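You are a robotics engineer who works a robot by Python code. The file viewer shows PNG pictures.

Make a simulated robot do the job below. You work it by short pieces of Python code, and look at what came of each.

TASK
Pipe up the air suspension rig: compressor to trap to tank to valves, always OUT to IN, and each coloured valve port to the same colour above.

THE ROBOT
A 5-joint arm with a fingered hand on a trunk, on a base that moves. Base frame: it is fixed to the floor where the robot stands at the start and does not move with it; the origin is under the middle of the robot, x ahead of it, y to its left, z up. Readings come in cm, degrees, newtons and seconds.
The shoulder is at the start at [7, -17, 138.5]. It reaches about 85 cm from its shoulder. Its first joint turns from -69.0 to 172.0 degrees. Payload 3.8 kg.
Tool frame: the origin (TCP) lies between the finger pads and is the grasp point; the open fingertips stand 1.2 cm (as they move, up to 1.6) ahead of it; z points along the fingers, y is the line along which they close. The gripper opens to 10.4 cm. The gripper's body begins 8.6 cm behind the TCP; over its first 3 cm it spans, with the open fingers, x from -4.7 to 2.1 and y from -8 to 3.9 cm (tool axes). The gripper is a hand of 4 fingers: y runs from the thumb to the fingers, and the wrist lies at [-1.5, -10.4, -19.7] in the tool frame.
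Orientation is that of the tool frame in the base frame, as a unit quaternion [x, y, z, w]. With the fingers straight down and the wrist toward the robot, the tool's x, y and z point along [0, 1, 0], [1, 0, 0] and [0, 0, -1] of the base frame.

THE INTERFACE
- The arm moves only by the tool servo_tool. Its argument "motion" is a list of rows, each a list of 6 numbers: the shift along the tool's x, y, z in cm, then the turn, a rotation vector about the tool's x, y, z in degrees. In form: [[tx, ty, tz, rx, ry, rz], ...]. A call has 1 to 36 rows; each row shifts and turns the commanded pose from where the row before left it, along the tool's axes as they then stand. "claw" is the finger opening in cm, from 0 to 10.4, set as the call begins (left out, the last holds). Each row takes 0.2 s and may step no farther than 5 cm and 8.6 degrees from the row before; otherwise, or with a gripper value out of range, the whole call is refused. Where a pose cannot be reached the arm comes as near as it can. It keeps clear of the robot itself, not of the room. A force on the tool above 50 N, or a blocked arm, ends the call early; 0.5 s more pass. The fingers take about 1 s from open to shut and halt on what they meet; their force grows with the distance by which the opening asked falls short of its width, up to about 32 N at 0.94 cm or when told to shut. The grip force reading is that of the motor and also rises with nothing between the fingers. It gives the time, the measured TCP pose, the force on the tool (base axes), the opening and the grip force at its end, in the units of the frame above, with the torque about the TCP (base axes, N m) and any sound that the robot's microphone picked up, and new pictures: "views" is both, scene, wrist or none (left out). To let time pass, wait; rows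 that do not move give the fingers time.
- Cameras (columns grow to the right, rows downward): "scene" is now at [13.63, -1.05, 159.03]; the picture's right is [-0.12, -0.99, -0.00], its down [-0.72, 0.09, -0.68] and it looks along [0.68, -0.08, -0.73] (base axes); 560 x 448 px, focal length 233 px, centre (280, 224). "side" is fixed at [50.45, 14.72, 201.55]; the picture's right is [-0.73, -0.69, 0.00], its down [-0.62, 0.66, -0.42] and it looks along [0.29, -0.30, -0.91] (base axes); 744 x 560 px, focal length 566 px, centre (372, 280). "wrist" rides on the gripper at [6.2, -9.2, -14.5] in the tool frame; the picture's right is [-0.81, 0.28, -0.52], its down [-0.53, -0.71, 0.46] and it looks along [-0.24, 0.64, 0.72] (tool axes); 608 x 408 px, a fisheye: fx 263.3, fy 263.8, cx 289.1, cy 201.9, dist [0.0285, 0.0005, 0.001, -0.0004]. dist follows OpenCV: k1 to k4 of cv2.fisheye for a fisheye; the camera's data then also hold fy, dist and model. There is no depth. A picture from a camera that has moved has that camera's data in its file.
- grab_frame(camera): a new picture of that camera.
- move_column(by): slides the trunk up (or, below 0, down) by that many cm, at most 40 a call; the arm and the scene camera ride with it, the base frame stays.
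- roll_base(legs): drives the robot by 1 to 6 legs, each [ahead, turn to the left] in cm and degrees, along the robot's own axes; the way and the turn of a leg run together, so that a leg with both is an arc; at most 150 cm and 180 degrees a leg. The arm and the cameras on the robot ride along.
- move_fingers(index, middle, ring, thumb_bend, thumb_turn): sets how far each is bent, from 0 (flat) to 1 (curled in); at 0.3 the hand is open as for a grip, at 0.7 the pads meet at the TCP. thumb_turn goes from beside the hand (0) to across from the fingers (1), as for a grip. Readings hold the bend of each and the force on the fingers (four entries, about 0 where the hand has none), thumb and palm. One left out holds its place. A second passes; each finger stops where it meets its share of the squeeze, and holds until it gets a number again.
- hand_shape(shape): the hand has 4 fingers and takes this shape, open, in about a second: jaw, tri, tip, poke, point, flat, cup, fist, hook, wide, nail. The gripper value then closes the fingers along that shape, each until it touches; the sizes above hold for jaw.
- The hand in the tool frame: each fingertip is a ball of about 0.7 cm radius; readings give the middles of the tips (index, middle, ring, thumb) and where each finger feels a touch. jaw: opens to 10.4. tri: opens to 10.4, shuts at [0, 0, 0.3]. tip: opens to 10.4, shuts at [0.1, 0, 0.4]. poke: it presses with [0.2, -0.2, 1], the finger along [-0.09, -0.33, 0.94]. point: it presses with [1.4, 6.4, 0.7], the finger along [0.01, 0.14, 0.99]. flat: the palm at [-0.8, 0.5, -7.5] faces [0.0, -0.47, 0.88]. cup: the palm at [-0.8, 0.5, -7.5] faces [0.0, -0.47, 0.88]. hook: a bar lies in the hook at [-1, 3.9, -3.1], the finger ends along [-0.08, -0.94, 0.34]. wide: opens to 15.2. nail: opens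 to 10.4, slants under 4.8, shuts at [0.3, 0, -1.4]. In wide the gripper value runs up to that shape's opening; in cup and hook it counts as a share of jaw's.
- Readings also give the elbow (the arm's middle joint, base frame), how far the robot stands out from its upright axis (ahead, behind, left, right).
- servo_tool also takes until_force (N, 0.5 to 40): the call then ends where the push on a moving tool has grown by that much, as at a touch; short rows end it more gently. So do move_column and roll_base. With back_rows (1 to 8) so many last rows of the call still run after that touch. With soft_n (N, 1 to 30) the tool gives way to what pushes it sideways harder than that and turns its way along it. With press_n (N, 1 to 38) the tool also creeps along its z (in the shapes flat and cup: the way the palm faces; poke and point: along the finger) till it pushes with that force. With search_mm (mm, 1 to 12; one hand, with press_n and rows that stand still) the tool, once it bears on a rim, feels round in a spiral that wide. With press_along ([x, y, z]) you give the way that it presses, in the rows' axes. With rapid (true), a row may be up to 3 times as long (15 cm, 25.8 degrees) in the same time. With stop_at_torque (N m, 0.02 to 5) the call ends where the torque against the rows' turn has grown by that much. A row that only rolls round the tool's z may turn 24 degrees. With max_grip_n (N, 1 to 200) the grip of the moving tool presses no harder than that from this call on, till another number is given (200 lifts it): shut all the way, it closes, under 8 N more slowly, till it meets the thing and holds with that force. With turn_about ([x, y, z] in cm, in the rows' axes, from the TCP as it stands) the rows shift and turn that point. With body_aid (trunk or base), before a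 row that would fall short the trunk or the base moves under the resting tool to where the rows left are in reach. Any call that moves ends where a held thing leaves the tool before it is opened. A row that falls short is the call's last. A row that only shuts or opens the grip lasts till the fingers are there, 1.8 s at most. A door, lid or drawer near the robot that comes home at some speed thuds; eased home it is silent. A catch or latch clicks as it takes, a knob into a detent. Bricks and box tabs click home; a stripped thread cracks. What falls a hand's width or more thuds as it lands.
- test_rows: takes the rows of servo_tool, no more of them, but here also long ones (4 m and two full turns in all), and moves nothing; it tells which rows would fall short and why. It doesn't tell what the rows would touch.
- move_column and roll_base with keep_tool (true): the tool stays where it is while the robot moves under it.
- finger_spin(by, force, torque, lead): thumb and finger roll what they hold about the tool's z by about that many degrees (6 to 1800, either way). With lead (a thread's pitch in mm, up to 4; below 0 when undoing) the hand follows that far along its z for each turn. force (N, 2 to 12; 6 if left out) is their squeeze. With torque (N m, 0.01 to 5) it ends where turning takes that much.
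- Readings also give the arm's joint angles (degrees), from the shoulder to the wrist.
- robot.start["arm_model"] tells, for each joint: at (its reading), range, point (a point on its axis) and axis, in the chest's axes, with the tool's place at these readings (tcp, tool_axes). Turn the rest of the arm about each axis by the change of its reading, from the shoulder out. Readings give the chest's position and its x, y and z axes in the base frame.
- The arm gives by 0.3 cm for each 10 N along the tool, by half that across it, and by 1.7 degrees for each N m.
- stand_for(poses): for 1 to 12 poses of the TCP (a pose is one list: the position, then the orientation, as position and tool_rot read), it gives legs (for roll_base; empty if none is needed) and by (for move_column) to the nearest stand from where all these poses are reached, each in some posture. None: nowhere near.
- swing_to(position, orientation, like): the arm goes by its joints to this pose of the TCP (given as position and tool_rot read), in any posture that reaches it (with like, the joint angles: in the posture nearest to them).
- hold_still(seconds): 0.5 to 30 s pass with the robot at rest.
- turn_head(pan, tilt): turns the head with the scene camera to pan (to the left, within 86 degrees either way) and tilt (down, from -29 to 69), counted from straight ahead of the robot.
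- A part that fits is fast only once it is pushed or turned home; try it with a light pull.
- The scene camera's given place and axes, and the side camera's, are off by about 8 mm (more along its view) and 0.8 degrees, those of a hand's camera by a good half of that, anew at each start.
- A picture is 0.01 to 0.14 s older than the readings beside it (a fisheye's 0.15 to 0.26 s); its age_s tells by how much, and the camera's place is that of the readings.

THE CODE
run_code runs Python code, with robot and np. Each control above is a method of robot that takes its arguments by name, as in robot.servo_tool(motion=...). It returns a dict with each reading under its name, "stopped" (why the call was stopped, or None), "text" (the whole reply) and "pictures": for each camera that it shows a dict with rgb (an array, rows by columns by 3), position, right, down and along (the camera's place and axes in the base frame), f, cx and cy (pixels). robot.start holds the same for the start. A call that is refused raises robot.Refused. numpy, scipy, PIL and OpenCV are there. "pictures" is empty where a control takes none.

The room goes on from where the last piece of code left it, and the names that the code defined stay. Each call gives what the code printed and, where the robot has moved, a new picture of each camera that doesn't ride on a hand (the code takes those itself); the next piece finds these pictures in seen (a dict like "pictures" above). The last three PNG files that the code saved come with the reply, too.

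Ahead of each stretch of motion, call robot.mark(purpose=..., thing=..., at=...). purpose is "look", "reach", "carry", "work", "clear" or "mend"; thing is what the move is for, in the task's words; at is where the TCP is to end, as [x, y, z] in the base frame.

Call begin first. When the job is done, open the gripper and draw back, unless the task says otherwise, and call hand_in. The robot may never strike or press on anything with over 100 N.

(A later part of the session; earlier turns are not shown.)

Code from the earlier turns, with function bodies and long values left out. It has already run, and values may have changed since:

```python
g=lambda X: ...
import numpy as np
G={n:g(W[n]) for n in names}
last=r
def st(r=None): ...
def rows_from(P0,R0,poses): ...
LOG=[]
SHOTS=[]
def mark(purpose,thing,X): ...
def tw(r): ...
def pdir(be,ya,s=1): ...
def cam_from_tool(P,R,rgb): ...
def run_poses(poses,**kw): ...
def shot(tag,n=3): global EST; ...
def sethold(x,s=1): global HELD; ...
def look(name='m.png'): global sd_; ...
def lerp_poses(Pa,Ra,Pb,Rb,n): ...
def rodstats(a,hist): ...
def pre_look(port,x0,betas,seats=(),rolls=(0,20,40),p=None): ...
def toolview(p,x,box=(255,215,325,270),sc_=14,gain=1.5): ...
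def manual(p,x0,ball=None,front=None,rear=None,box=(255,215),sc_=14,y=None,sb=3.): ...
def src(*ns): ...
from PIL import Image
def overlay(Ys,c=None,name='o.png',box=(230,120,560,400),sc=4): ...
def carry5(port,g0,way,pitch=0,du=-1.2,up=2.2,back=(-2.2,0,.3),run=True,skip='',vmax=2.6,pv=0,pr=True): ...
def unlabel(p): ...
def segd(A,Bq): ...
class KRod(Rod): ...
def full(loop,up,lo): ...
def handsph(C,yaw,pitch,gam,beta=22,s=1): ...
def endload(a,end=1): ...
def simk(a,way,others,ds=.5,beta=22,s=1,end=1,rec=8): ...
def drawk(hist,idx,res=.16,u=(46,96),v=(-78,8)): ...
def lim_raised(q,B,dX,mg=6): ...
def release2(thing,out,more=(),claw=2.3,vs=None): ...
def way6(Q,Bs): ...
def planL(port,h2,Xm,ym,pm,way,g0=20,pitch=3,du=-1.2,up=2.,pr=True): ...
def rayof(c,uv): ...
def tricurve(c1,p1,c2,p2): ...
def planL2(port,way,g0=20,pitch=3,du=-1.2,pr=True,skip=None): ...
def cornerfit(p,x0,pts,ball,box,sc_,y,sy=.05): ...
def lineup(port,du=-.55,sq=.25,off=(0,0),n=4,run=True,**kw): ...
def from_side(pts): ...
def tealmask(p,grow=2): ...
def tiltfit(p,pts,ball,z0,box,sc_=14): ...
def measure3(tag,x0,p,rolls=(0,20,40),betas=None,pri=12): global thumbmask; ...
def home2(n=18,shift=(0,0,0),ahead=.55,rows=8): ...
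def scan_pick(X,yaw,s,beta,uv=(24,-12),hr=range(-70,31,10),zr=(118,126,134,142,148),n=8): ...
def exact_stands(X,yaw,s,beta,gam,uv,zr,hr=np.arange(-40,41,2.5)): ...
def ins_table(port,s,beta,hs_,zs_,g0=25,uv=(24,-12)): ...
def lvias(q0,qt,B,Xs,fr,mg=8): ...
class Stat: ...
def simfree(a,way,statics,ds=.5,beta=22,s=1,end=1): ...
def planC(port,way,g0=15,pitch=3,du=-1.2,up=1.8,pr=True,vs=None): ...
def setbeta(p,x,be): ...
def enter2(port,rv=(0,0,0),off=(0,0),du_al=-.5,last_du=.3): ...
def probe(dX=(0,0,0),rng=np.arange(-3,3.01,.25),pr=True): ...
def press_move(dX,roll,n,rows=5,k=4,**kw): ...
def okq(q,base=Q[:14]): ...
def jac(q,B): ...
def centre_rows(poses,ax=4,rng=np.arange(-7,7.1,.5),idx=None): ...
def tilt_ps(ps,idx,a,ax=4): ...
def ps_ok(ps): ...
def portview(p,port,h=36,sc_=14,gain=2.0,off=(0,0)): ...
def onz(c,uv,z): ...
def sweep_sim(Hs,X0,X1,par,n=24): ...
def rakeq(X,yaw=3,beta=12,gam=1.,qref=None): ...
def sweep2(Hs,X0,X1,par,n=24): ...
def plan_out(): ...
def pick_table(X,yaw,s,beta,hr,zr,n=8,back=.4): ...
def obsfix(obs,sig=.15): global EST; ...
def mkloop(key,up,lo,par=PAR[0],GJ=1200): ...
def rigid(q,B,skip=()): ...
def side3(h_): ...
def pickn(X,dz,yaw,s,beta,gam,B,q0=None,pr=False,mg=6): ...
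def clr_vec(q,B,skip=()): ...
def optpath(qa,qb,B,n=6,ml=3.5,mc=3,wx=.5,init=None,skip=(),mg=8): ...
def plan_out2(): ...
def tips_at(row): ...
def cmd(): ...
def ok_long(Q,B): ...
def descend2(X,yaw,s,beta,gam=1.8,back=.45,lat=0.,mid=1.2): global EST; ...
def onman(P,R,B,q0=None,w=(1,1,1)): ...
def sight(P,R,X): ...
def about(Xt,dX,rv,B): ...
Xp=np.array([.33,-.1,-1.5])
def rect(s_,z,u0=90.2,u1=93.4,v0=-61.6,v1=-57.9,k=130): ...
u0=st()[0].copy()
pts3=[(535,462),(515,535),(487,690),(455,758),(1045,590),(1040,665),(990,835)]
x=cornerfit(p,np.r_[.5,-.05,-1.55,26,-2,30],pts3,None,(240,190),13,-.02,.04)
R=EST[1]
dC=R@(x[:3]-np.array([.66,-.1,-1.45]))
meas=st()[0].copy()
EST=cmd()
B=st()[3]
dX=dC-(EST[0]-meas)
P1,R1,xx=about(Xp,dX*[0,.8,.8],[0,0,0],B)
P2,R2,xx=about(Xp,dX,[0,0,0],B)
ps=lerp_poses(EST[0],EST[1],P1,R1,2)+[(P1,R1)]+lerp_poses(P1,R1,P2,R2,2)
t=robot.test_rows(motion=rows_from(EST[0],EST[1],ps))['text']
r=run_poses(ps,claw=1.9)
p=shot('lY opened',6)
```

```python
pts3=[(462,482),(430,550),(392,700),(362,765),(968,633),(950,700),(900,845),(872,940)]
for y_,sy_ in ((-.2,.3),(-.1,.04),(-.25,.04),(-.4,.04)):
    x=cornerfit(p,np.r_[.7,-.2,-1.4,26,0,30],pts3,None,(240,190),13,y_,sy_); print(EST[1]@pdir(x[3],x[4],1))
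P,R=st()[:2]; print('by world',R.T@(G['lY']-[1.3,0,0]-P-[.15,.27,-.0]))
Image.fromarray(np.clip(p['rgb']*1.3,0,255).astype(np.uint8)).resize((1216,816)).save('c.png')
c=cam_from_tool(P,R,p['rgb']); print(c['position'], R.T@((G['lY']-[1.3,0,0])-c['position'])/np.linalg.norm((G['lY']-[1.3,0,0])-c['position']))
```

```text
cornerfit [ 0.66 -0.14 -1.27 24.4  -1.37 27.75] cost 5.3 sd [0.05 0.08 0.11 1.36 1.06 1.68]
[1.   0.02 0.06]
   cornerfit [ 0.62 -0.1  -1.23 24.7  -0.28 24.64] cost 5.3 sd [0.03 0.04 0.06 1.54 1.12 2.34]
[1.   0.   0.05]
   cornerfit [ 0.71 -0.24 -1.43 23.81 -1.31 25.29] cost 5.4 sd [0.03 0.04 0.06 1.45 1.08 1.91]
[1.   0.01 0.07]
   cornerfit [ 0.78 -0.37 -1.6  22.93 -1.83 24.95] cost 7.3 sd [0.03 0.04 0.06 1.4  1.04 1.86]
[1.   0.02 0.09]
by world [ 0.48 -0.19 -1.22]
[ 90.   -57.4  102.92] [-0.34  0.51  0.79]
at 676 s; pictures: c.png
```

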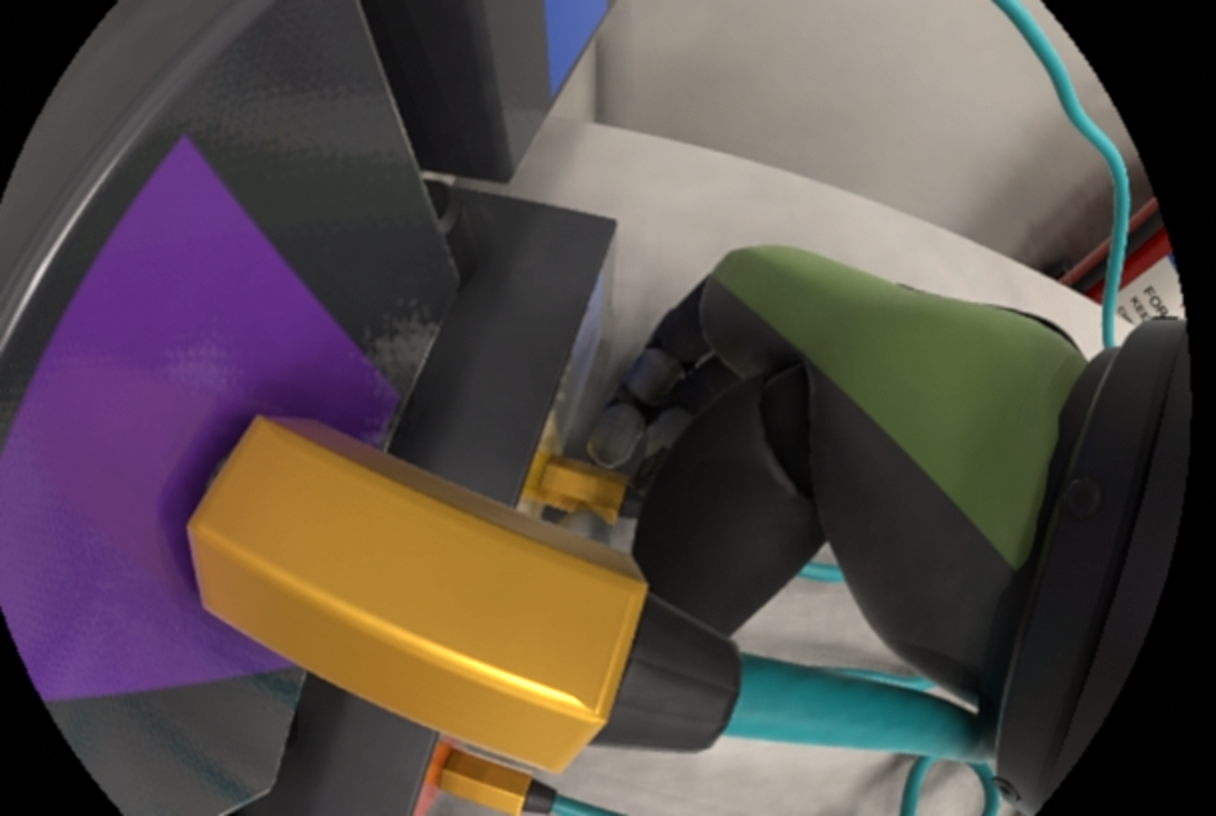

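```python
EST=cmd(); B=st()[3]; meas=st()[0].copy()
P1,R1,xx=about(Xp,[.03,.05,-.04],[0,0,0],B); print(xx)
ps=[(P1,R1)]*6
r=run_poses(ps,claw=0,max_grip_n=200); tw(r); print(g(r.get('mean force',r['force'])),g(r['wrist_torque']),st()[0]-meas,r.get('heard'),r['fingertips'])
p=shot('lY regripped',6)
Image.fromarray(np.clip(p['rgb']*1.9,0,255).astype(np.uint8)).crop((240,190,330,270)).resize((90*13,80*13),Image.LANCZOS).save('b.png')
```

```text
cmd-EST [ 0.05  0.08 -0.05] [-0.14 -0.18  0.14]
[ 0.13 -0.01  0.01]
t=677.3 stop=None P=[ 91.07 -59.4   86.43] q=[ 59.1  14.1  37.8 -70.2  80.5] B=[ 24.   -12.08 -12.18 119.23] F=[-0.7 -1.9  0.8] w=0.67 gf=31.8 {'mean force': [-0.2, -1.56, 0.69], 'touch': [[0.44, 0.68, -0.98], None, None, [0.41, -0.7, -1.26]], "joints allow a turn about the tool's z of": [0.0, 0.0]}
   err [-0.12 -0.03  0.17] [ 0.17  0.22 -0.12]
   touch w [array([ 91.02, -60.42,  87.17]), None, None, array([ 90.84, -59.23,  87.9 ])] balls [array([ 90.73, -60.81,  87.31]), array([ 90.49, -58.76,  88.3 ])] ff [26.6, 0.1, 0.0, 0.1, 25.4, 0.1]
[-0.51 -1.49  0.69] [0.12 0.03 0.02] [-0.    0.33  0.12] None [[0.3, 0.98, -1.35], [-0.85, -0.49, -5.61], [-2.58, -0.68, -6.29], [0.19, -1.29, -1.59]]
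at 677 s; pictures: scene, side, b.png
```

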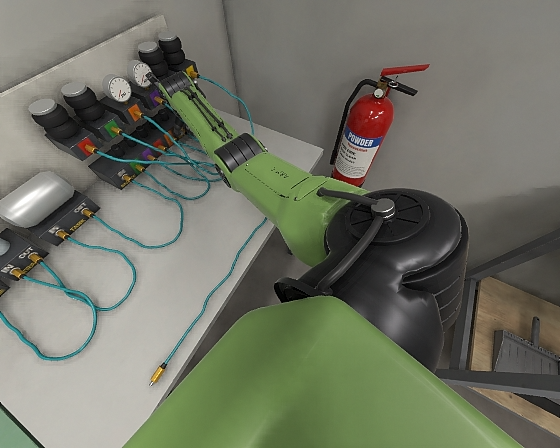

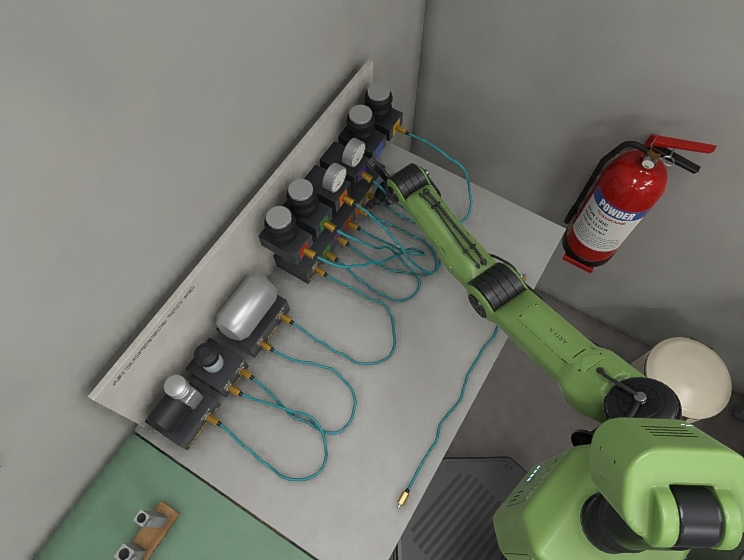

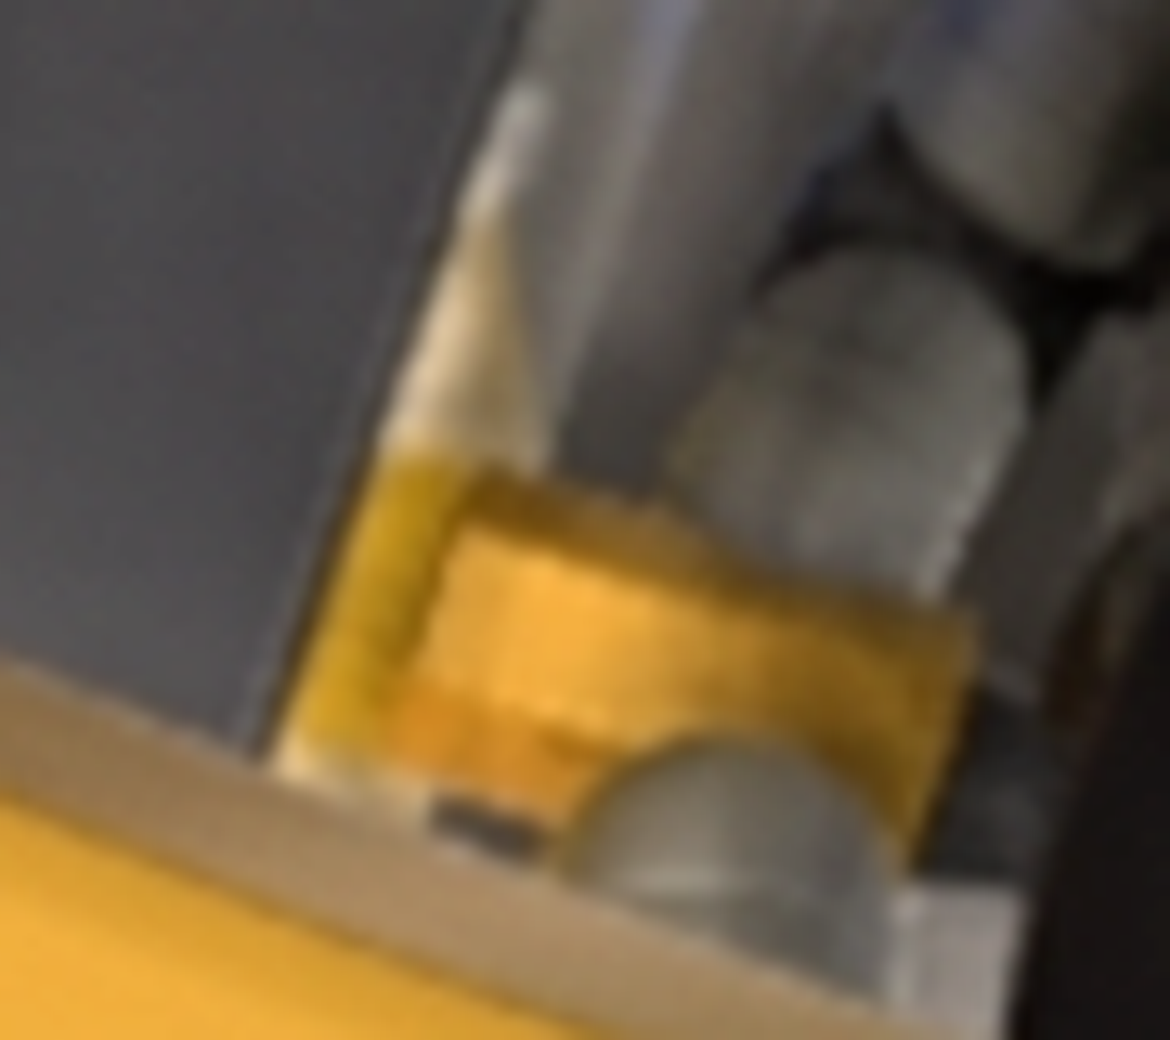

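```python
EST=cmd(); B=st()[3]; meas=st()[0].copy(); HOME=(EST[0].copy(),EST[1].copy())
P1,R1,xx=about(Xp,[-.85,-.08,-.04],[0,0,0],B); print(xx)
ps=lerp_poses(EST[0],EST[1],P1,R1,5)+[(P1,R1)]*1
t=robot.test_rows(motion=rows_from(EST[0],EST[1],ps))['text']; print(t[:30]); assert t.startswith('every')
r=run_poses(ps); tw(r); print(g(r.get('mean force',r['force'])),g(r['wrist_torque']),st()[0]-meas,r.get('heard'),r['fingertips'])
p=shot('lY drawn',6)
Image.fromarray(np.clip(p['rgb']*1.9,0,255).astype(np.uint8)).crop((240,190,330,270)).resize((90*13,80*13),Image.LANCZOS).save('b.png')
```

```text
cmd-EST [ 0.08 -0.07 -0.07] [-0.12 -0.09  0.1 ]
[-0.8   0.04 -0.04]
every row is in reach
fingerti
t=678.8 stop=None P=[ 90.65 -59.53  86.28] q=[ 56.6  14.4  43.  -72.3  80.2] B=[ 24.2  -12.04 -12.14 119.21] F=[ 8.8 -0.8  0.8] w=0.53 gf=32.4 {'touch': [[0.48, 0.58, -1.12], None, None, [0.57, -0.71, -1.18]], "joints allow a turn about the tool's z of": [0.0, 0.0]}
   err [0.28 0.04 0.07] [-0.04  0.15  0.13]
   touch w [array([ 90.57, -60.51,  87.21]), None, None, array([ 90.6 , -59.33,  87.76])] balls [array([ 90.47, -60.94,  87.11]), array([ 90.28, -59.01,  88.15])] ff [26.3, 0.1, 0.0, 0.1, 26.3, 0.0]
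[ 8.82 -0.82  0.8 ] [0.08 0.19 0.08] [-0.42 -0.14 -0.15] None [[0.41, 1.02, -1.22], [-0.86, -0.39, -5.8], [-2.47, -0.51, -6.52], [0.41, -1.16, -1.55]]
at 679 s; pictures: scene, side, b.png
```

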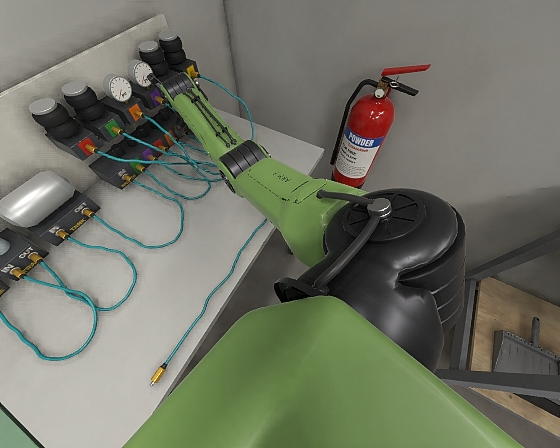

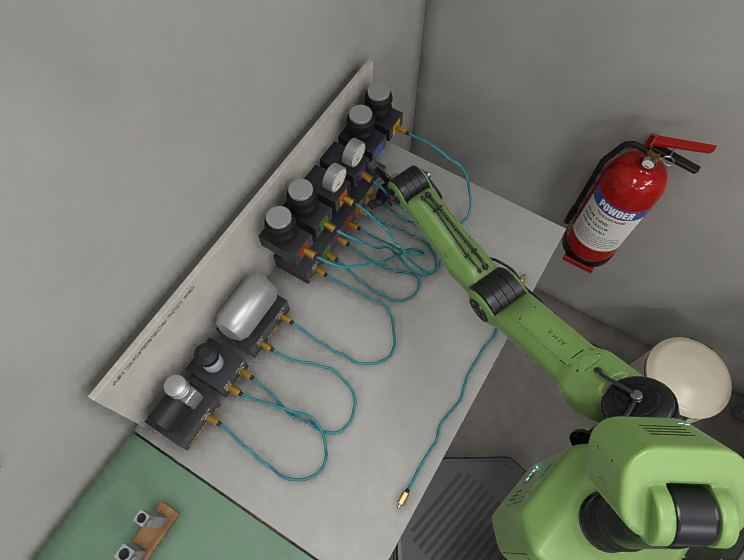

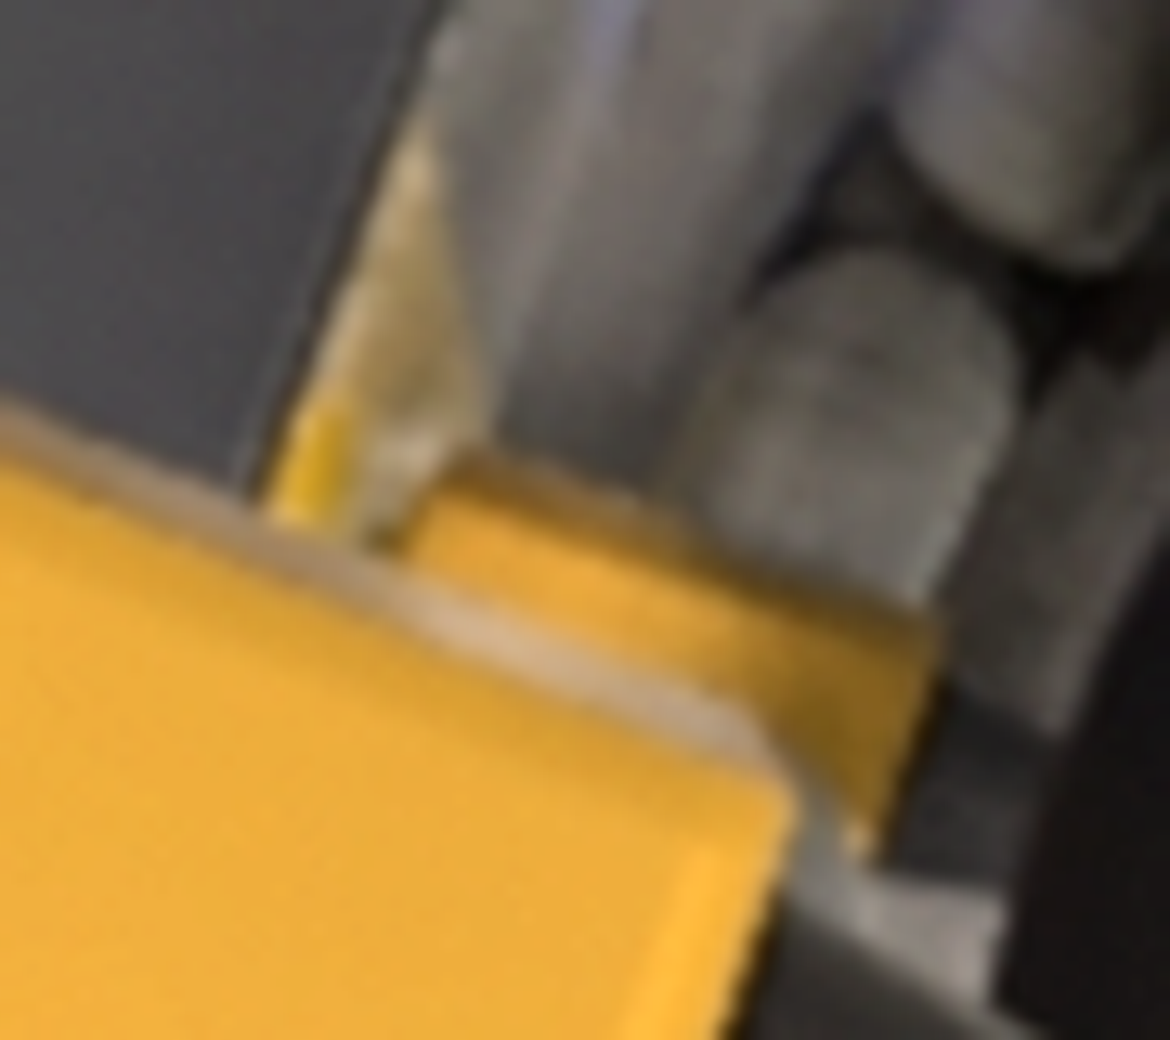

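```python
EST=cmd(); B=st()[3]
P1,R1,xx=about(Xp,[-.6,.05,.06],[0,0,0],B); print(xx)
ps=lerp_poses(EST[0],EST[1],P1,R1,4)+[(P1,R1)]*2
t=robot.test_rows(motion=rows_from(EST[0],EST[1],ps))['text']; print(t[:30]); assert t.startswith('every')
r=run_poses(ps); tw(r); print(g(r.get('mean force',r['force'])),g(r['wrist_torque']),st()[0]-meas,r.get('heard'),r['fingertips'])
p=shot('lY clear',6)
Image.fromarray(np.clip(p['rgb']*1.9,0,255).astype(np.uint8)).crop((240,190,330,270)).resize((90*13,80*13),Image.LANCZOS).save('b.png')
```

```text
cmd-EST [-0.16 -0.04  0.03] [-0.01 -0.04 -0.09]
[-0.67  0.03 -0.04]
every row is in reach
fingerti
t=680.0 stop=None P=[ 89.67 -59.54  86.19] q=[ 54.2  14.8  47.5 -74.5  80.5] B=[ 24.   -12.14 -12.19 119.27] F=[0.8 0.1 0.3] w=0.57 gf=31.8 {'mean force': [0.15, -0.66, 0.12], 'touch': [[0.4, 0.56, -1.34], None, None, [0.53, -0.69, -1.26]], "joints allow a turn about the tool's z of": [0.0, 0.0], 'heard': 'pop'}
   err [-0.11 -0.03 -0.13] [0.05 0.17 0.16]
   touch w [array([ 89.42, -60.55,  87.29]), None, None, array([ 89.55, -59.37,  87.71])] balls [array([ 89.41, -60.91,  87.21]), array([ 89.2 , -58.94,  88.02])] ff [27.6, 0.0, 0.0, 0.0, 26.6, 0.0]
[ 0.01 -0.68  0.12] [0.02 0.06 0.03] [-1.4  -0.15 -0.24] pop [[0.41, 0.93, -1.4], [-0.86, -0.39, -5.8], [-2.47, -0.51, -6.52], [0.3, -1.2, -1.55]]
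at 680 s; pictures: scene, side, b.png
```

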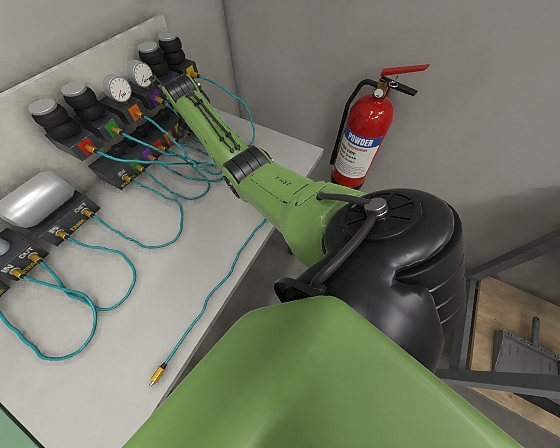

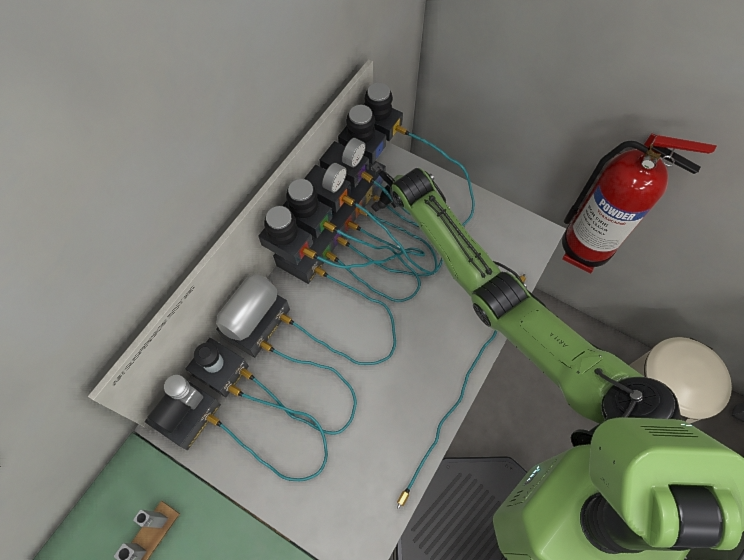

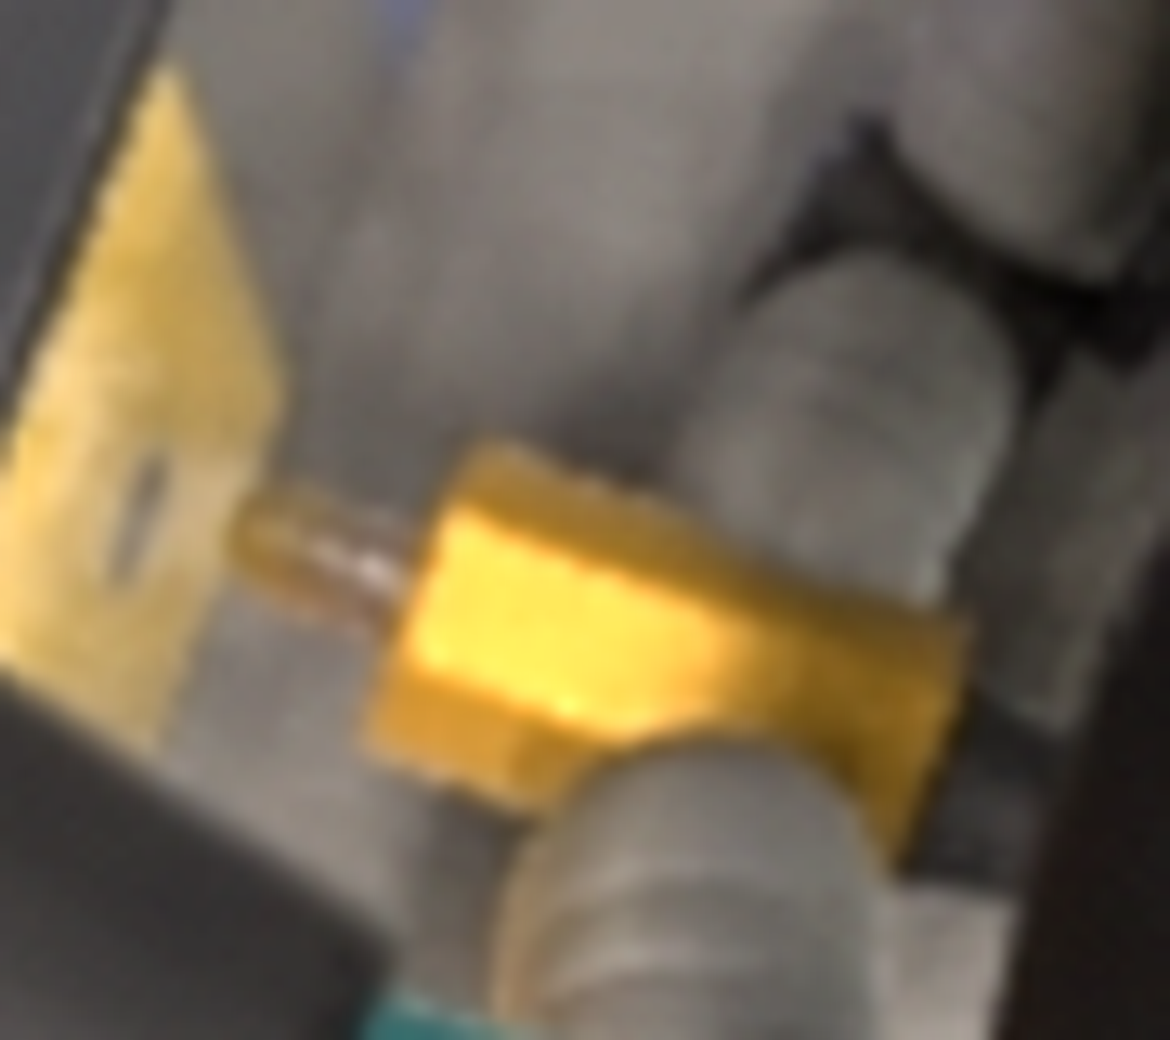

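```python
pts3=[(485,440),(448,500),(405,650),(365,745),(975,620),(955,700),(900,865)]
x=cornerfit(p,np.r_[.66,-.1,-1.35,25,2,30],pts3,(285,545),(240,190),13,-.1,.04); print(EST[1]@pdir(x[3],x[4],1)); sethold(x,1)
mark('work','yellow hose plug into the yellow valve port',[91.2,-59.45,86.35])
EST=cmd(); B=st()[3]
P1,R1,xx=about(Xp,[.3,.09,.02],[0,0,0],B); P2,R2,xx=about(Xp,[.95,.13,.05],[0,0,0],B); print(xx)
ps=lerp_poses(EST[0],EST[1],P1,R1,2)+lerp_poses(P1,R1,P2,R2,4)+[(P2,R2)]*2
t=robot.test_rows(motion=rows_from(EST[0],EST[1],ps))['text']; print(t[:30]); assert t.startswith('every')
r=run_poses(ps); tw(r); print(g(r.get('mean force',r['force'])),g(r['wrist_torque']),st()[0]-meas,r.get('heard'),r['fingertips'])
p=shot('lY mouth2',6)
Image.fromarray(np.clip(p['rgb']*1.9,0,255).astype(np.uint8)).crop((240,190,330,270)).resize((90*13,80*13),Image.LANCZOS).save('b.png')
Image.fromarray(rect(p,88.22)[0]).resize((832,962)).save('a.png')
```

```text
cornerfit [ 0.66 -0.08 -1.35 24.78  2.68 31.5 ] cost 7.7 sd [0.02 0.04 0.06 1.49 1.09 1.94]
[ 1.   -0.04  0.03]
   cmd-EST [ 0.06 -0.03  0.06] [-0.06 -0.09 -0.05]
[ 1.13 -0.06  0.06]
every row is in reach
fingerti
t=681.7 stop=None P=[ 90.59 -59.41  86.02] q=[ 56.9  14.3  41.8 -71.9  80.3] B=[ 23.94 -12.15 -12.21 119.24] F=[-5.9 -1.8  0.3] w=0.6 gf=32.4 {'mean force': [-5.74, -2.64, -0.44], 'touch': [[0.35, 0.6, -1.22], None, None, [0.34, -0.68, -1.29]], "joints allow a turn about the tool's z of": [0.0, 0.0]}
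   err [-0.14 -0.08 -0.35] [-0.13  0.22  0.09]
   touch w [array([ 90.36, -60.42,  86.96]), None, None, array([ 90.29, -59.25,  87.48])] balls [array([ 90.11, -60.79,  86.9 ]), array([ 89.95, -58.8 ,  87.87])] ff [31.9, 0.0, 0.0, 0.0, 26.7, 0.0]
[-6.16 -1.41 -0.44] [ 0.09 -0.14  0.03] [-0.47 -0.01 -0.41] None [[0.16, 0.96, -1.4], [-0.79, -0.18, -5.9], [-2.45, -0.37, -6.68], [0.14, -1.24, -1.62]]
at 682 s; pictures: scene, side, b.png, a.png
```

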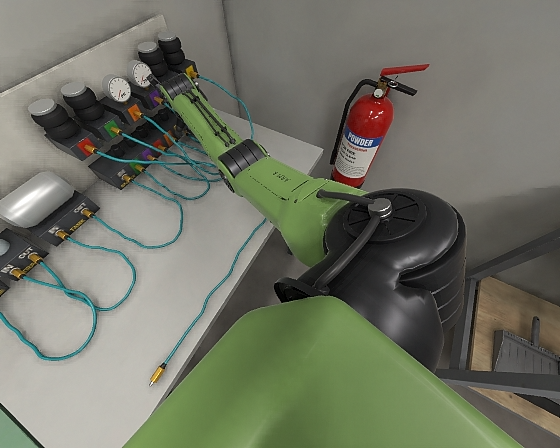

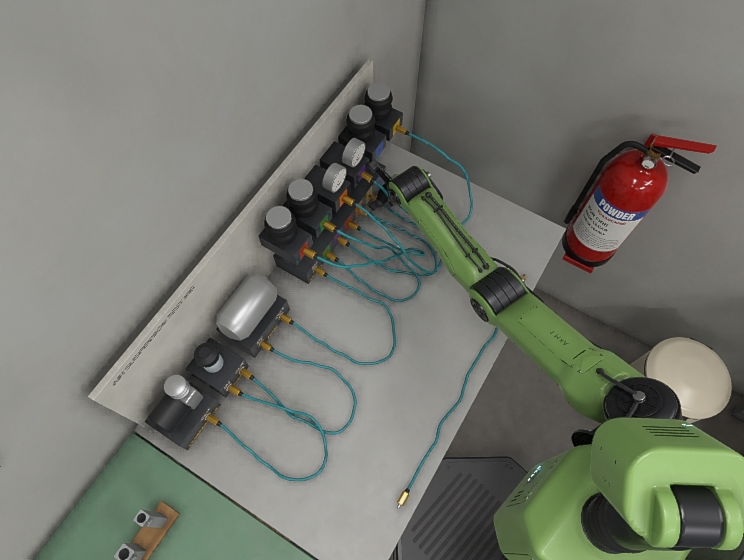

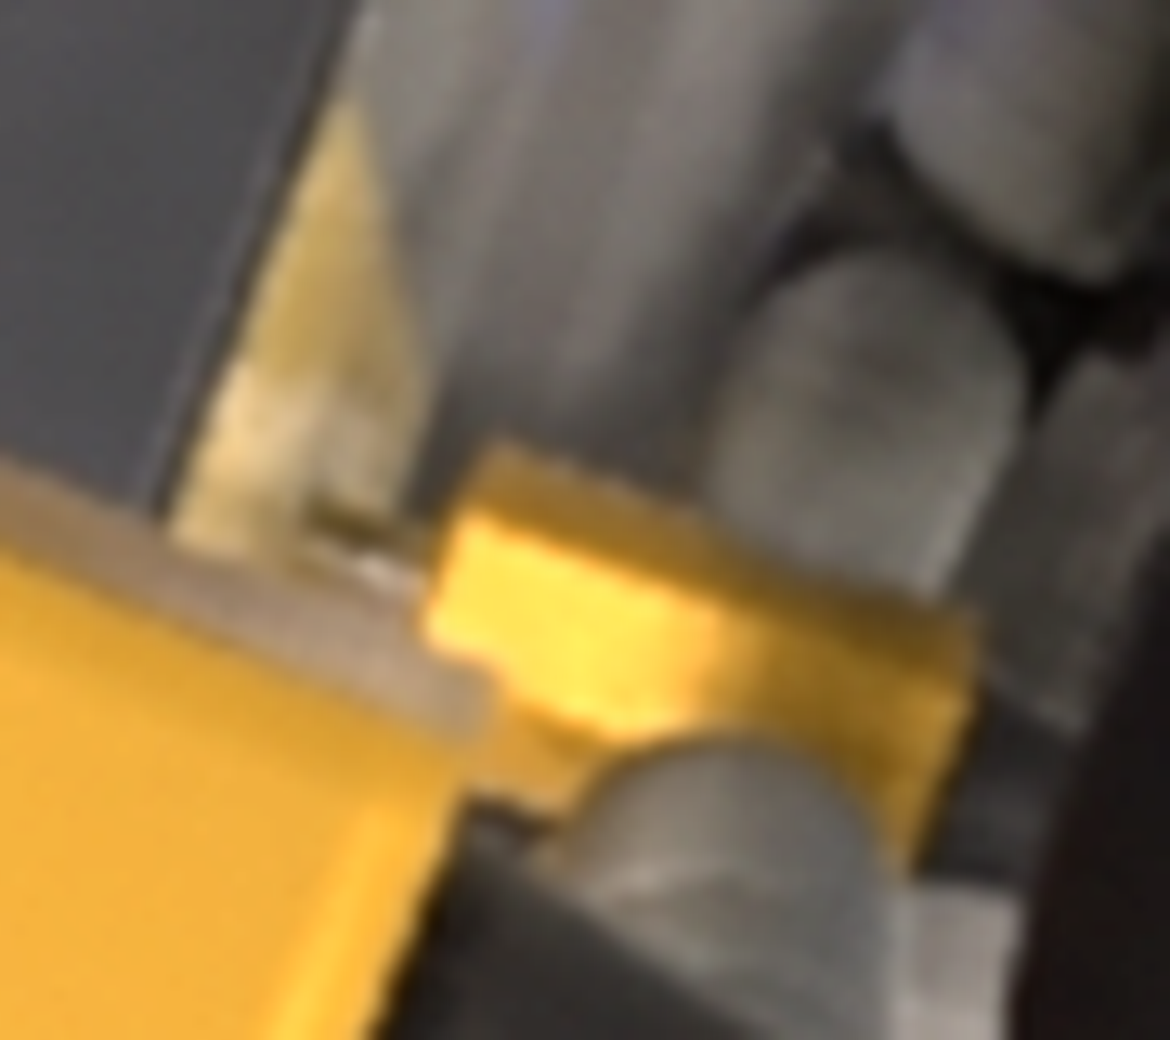

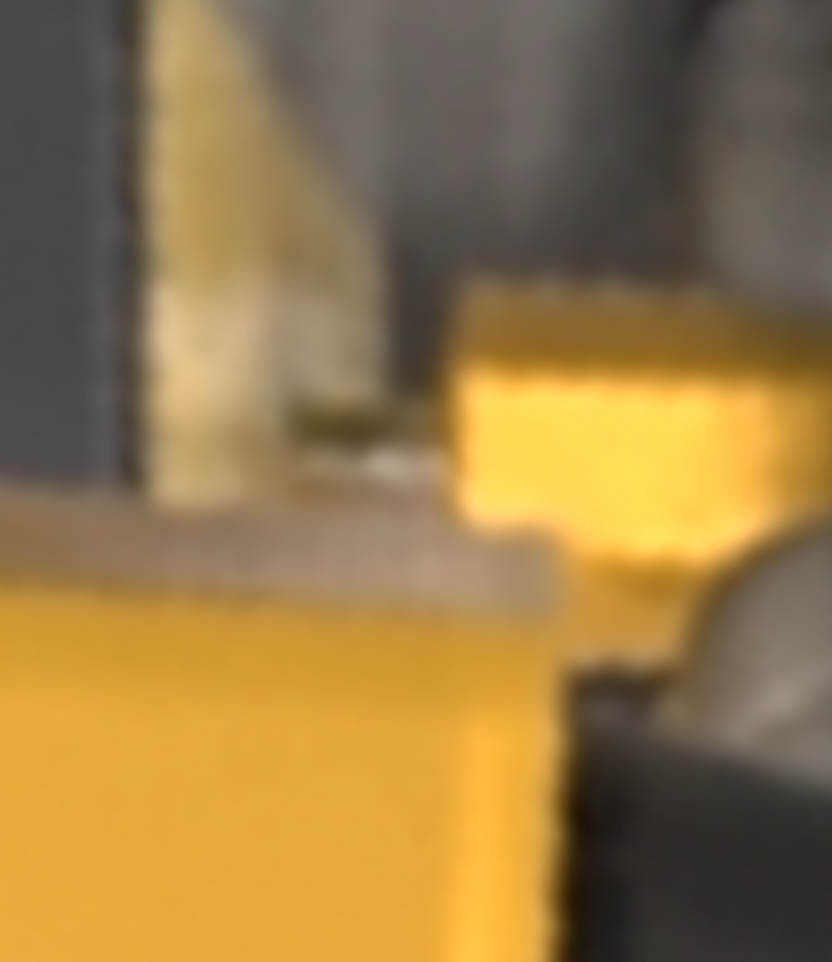

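```python
EST=cmd(); B=st()[3]; m0=st()[0].copy()
P1,R1,xx=about(Xp,[.35,.08,.07],[0,0,0],B); P2,R2,xx=about(Xp,[1.15,.17,.12],[0,0,0],B); print(xx)
ps=lerp_poses(EST[0],EST[1],P1,R1,2)+lerp_poses(P1,R1,P2,R2,4)+[(P2,R2)]*2
t=robot.test_rows(motion=rows_from(EST[0],EST[1],ps))['text']; print(t[:30]); assert t.startswith('every')
r=run_poses(ps); tw(r); print(g(r.get('mean force',r['force'])),g(r['wrist_torque']),st()[0]-m0,r.get('heard'),r['fingertips'])
p=shot('lY home2',6)
Image.fromarray(np.clip(p['rgb']*1.9,0,255).astype(np.uint8)).crop((240,190,330,270)).resize((90*10,80*10),Image.LANCZOS).save('b.png')
Image.fromarray(rect(p,88.22)[0]).resize((832,962)).save('a.png')
```

```text
cmd-EST [ 0.15 -0.05  0.18] [ 0.07 -0.14 -0.08]
[ 1.29 -0.08  0.07]
every row is in reach
fingerti
t=683.5 stop=None P=[ 91.45 -59.43  86.18] q=[ 61.2  13.8  33.3 -68.3  80.4] B=[ 23.68 -12.11 -12.22 119.21] F=[-18.7  -4.7   0.1] w=0.67 gf=31.8 {'mean force': [-16.22, -8.01, -0.43], 'touch': [[0.39, 0.59, -1.31], None, None, [0.24, -0.6, -1.41]], "joints allow a turn about the tool's z of": [0.0, 0.0], 'heard': 'snap'}
   err [-0.46 -0.3  -0.33] [-0.12  0.39 -0.2 ]
   touch w [array([ 91.2 , -60.49,  87.2 ]), None, None, array([ 91.01, -59.4 ,  87.67])] balls [array([ 90.96, -60.83,  87.03]), array([ 90.84, -59.01,  88.03])] ff [34.2, 0.0, 0.0, 0.1, 27.6, 0.0]
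[-17.52  -4.52  -0.43] [ 0.11 -0.3  -0.05] [ 0.85 -0.03  0.16] snap [[0.16, 0.96, -1.4], [-0.79, -0.18, -5.9], [-2.45, -0.37, -6.68], [0.18, -1.11, -1.65]]
at 684 s; pictures: scene, side, b.png, a.png
```

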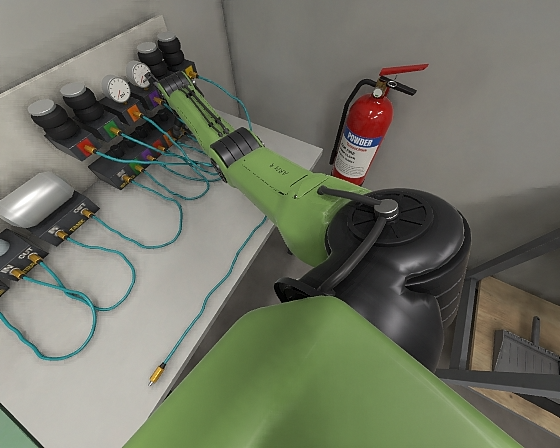

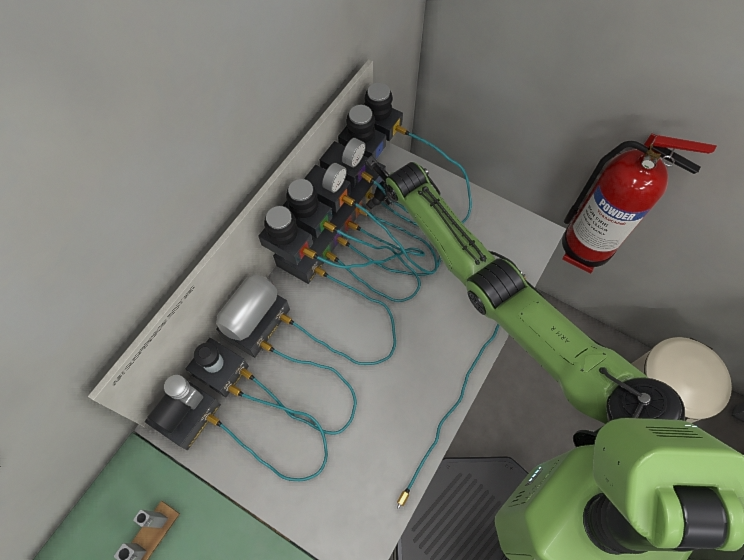

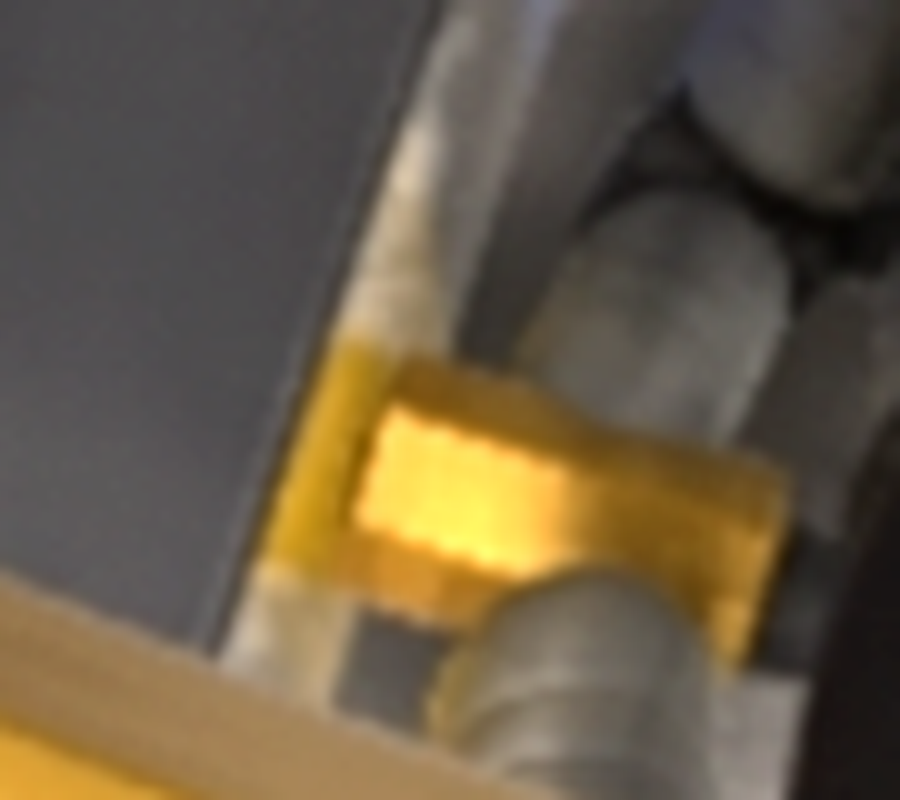

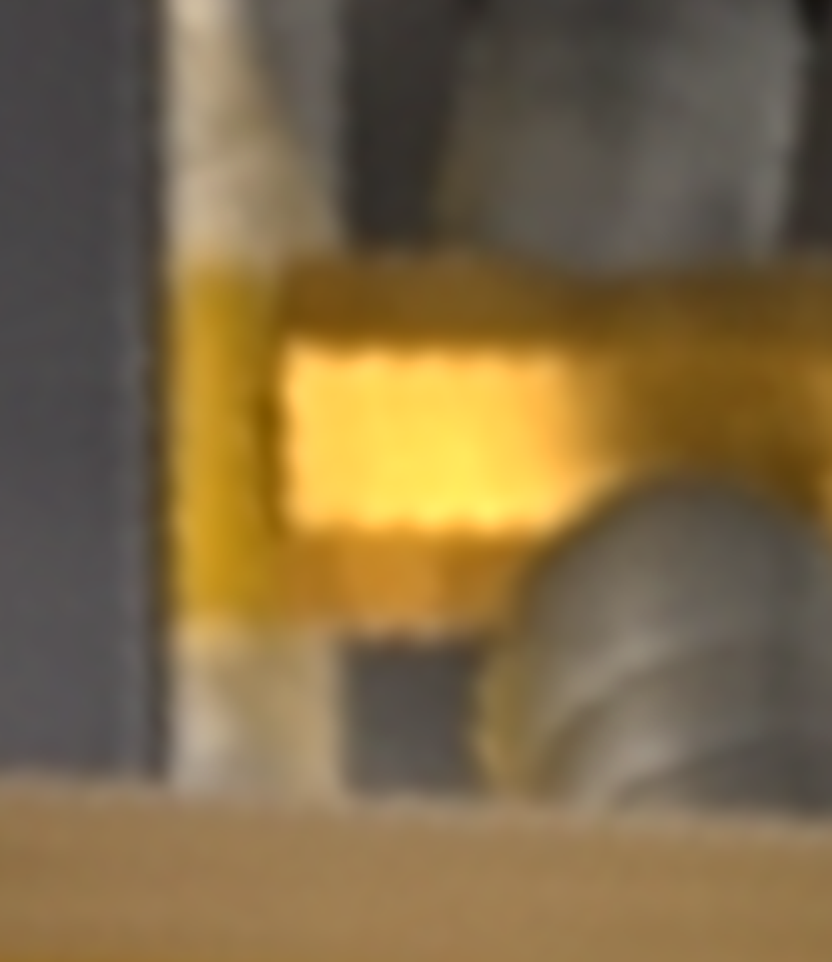

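```python
EST=cmd(); B=st()[3]; m0=st()[0].copy()
P2,R2,xx=about(Xp,[-1.0,-.33,-.17],[0,0,0],B); print(xx)
ps=lerp_poses(EST[0],EST[1],P2,R2,4)+[(P2,R2)]*2
t=robot.test_rows(motion=rows_from(EST[0],EST[1],ps))['text']; print(t[:30]); assert t.startswith('every')
r=run_poses(ps); tw(r); print(g(r.get('mean force',r['force'])),g(r['force']),g(r['wrist_torque']),st()[0]-m0,r.get('heard'),r['fingertips'])
p=shot('lY pull2',6)
Image.fromarray(rect(p,88.22)[0]).resize((832,962)).save('a.png')
look()
```

```text
cmd-EST [0.45 0.24 0.28] [ 0.08 -0.33  0.28]
[-0.89  0.05 -0.05]
every row is in reach
fingerti
t=685.0 stop=None P=[ 91.24 -59.43  86.21] q=[ 58.4  14.2  39.4 -71.1  80.3] B=[ 24.12 -12.17 -12.1  119.24] F=[ 5.4 -0.4  0.8] w=0.61 gf=32.2 {'mean force': [4.22, -0.82, -0.02], 'touch': [[0.37, 0.65, -1.26], None, None, [0.41, -0.7, -1.37]], "joints allow a turn about the tool's z of": [0.0, 0.0]}
   err [ 0.34  0.04 -0.09] [-0.02  0.39  0.1 ]
   touch w [array([ 91.01, -60.52,  87.17]), None, None, array([ 90.97, -59.3 ,  87.77])] balls [array([ 90.76, -60.82,  87.08]), array([ 90.71, -59.01,  88.1 ])] ff [30.8, 0.1, 0.0, 0.0, 27.7, 0.0]
[ 3.96 -1.67 -0.02] [ 5.43 -0.42  0.8 ] [0.09 0.17 0.08] [-0.2   0.    0.03] None [[0.16, 0.96, -1.4], [-0.79, -0.18, -5.9], [-2.45, -0.37, -6.68], [0.27, -1.1, -1.66]]
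[([91.48, -5.52], 1.0, 87), ([51.15, -6.06], 98.0, 47)]
at 685 s; pictures: scene, side, a.png, m.png
```

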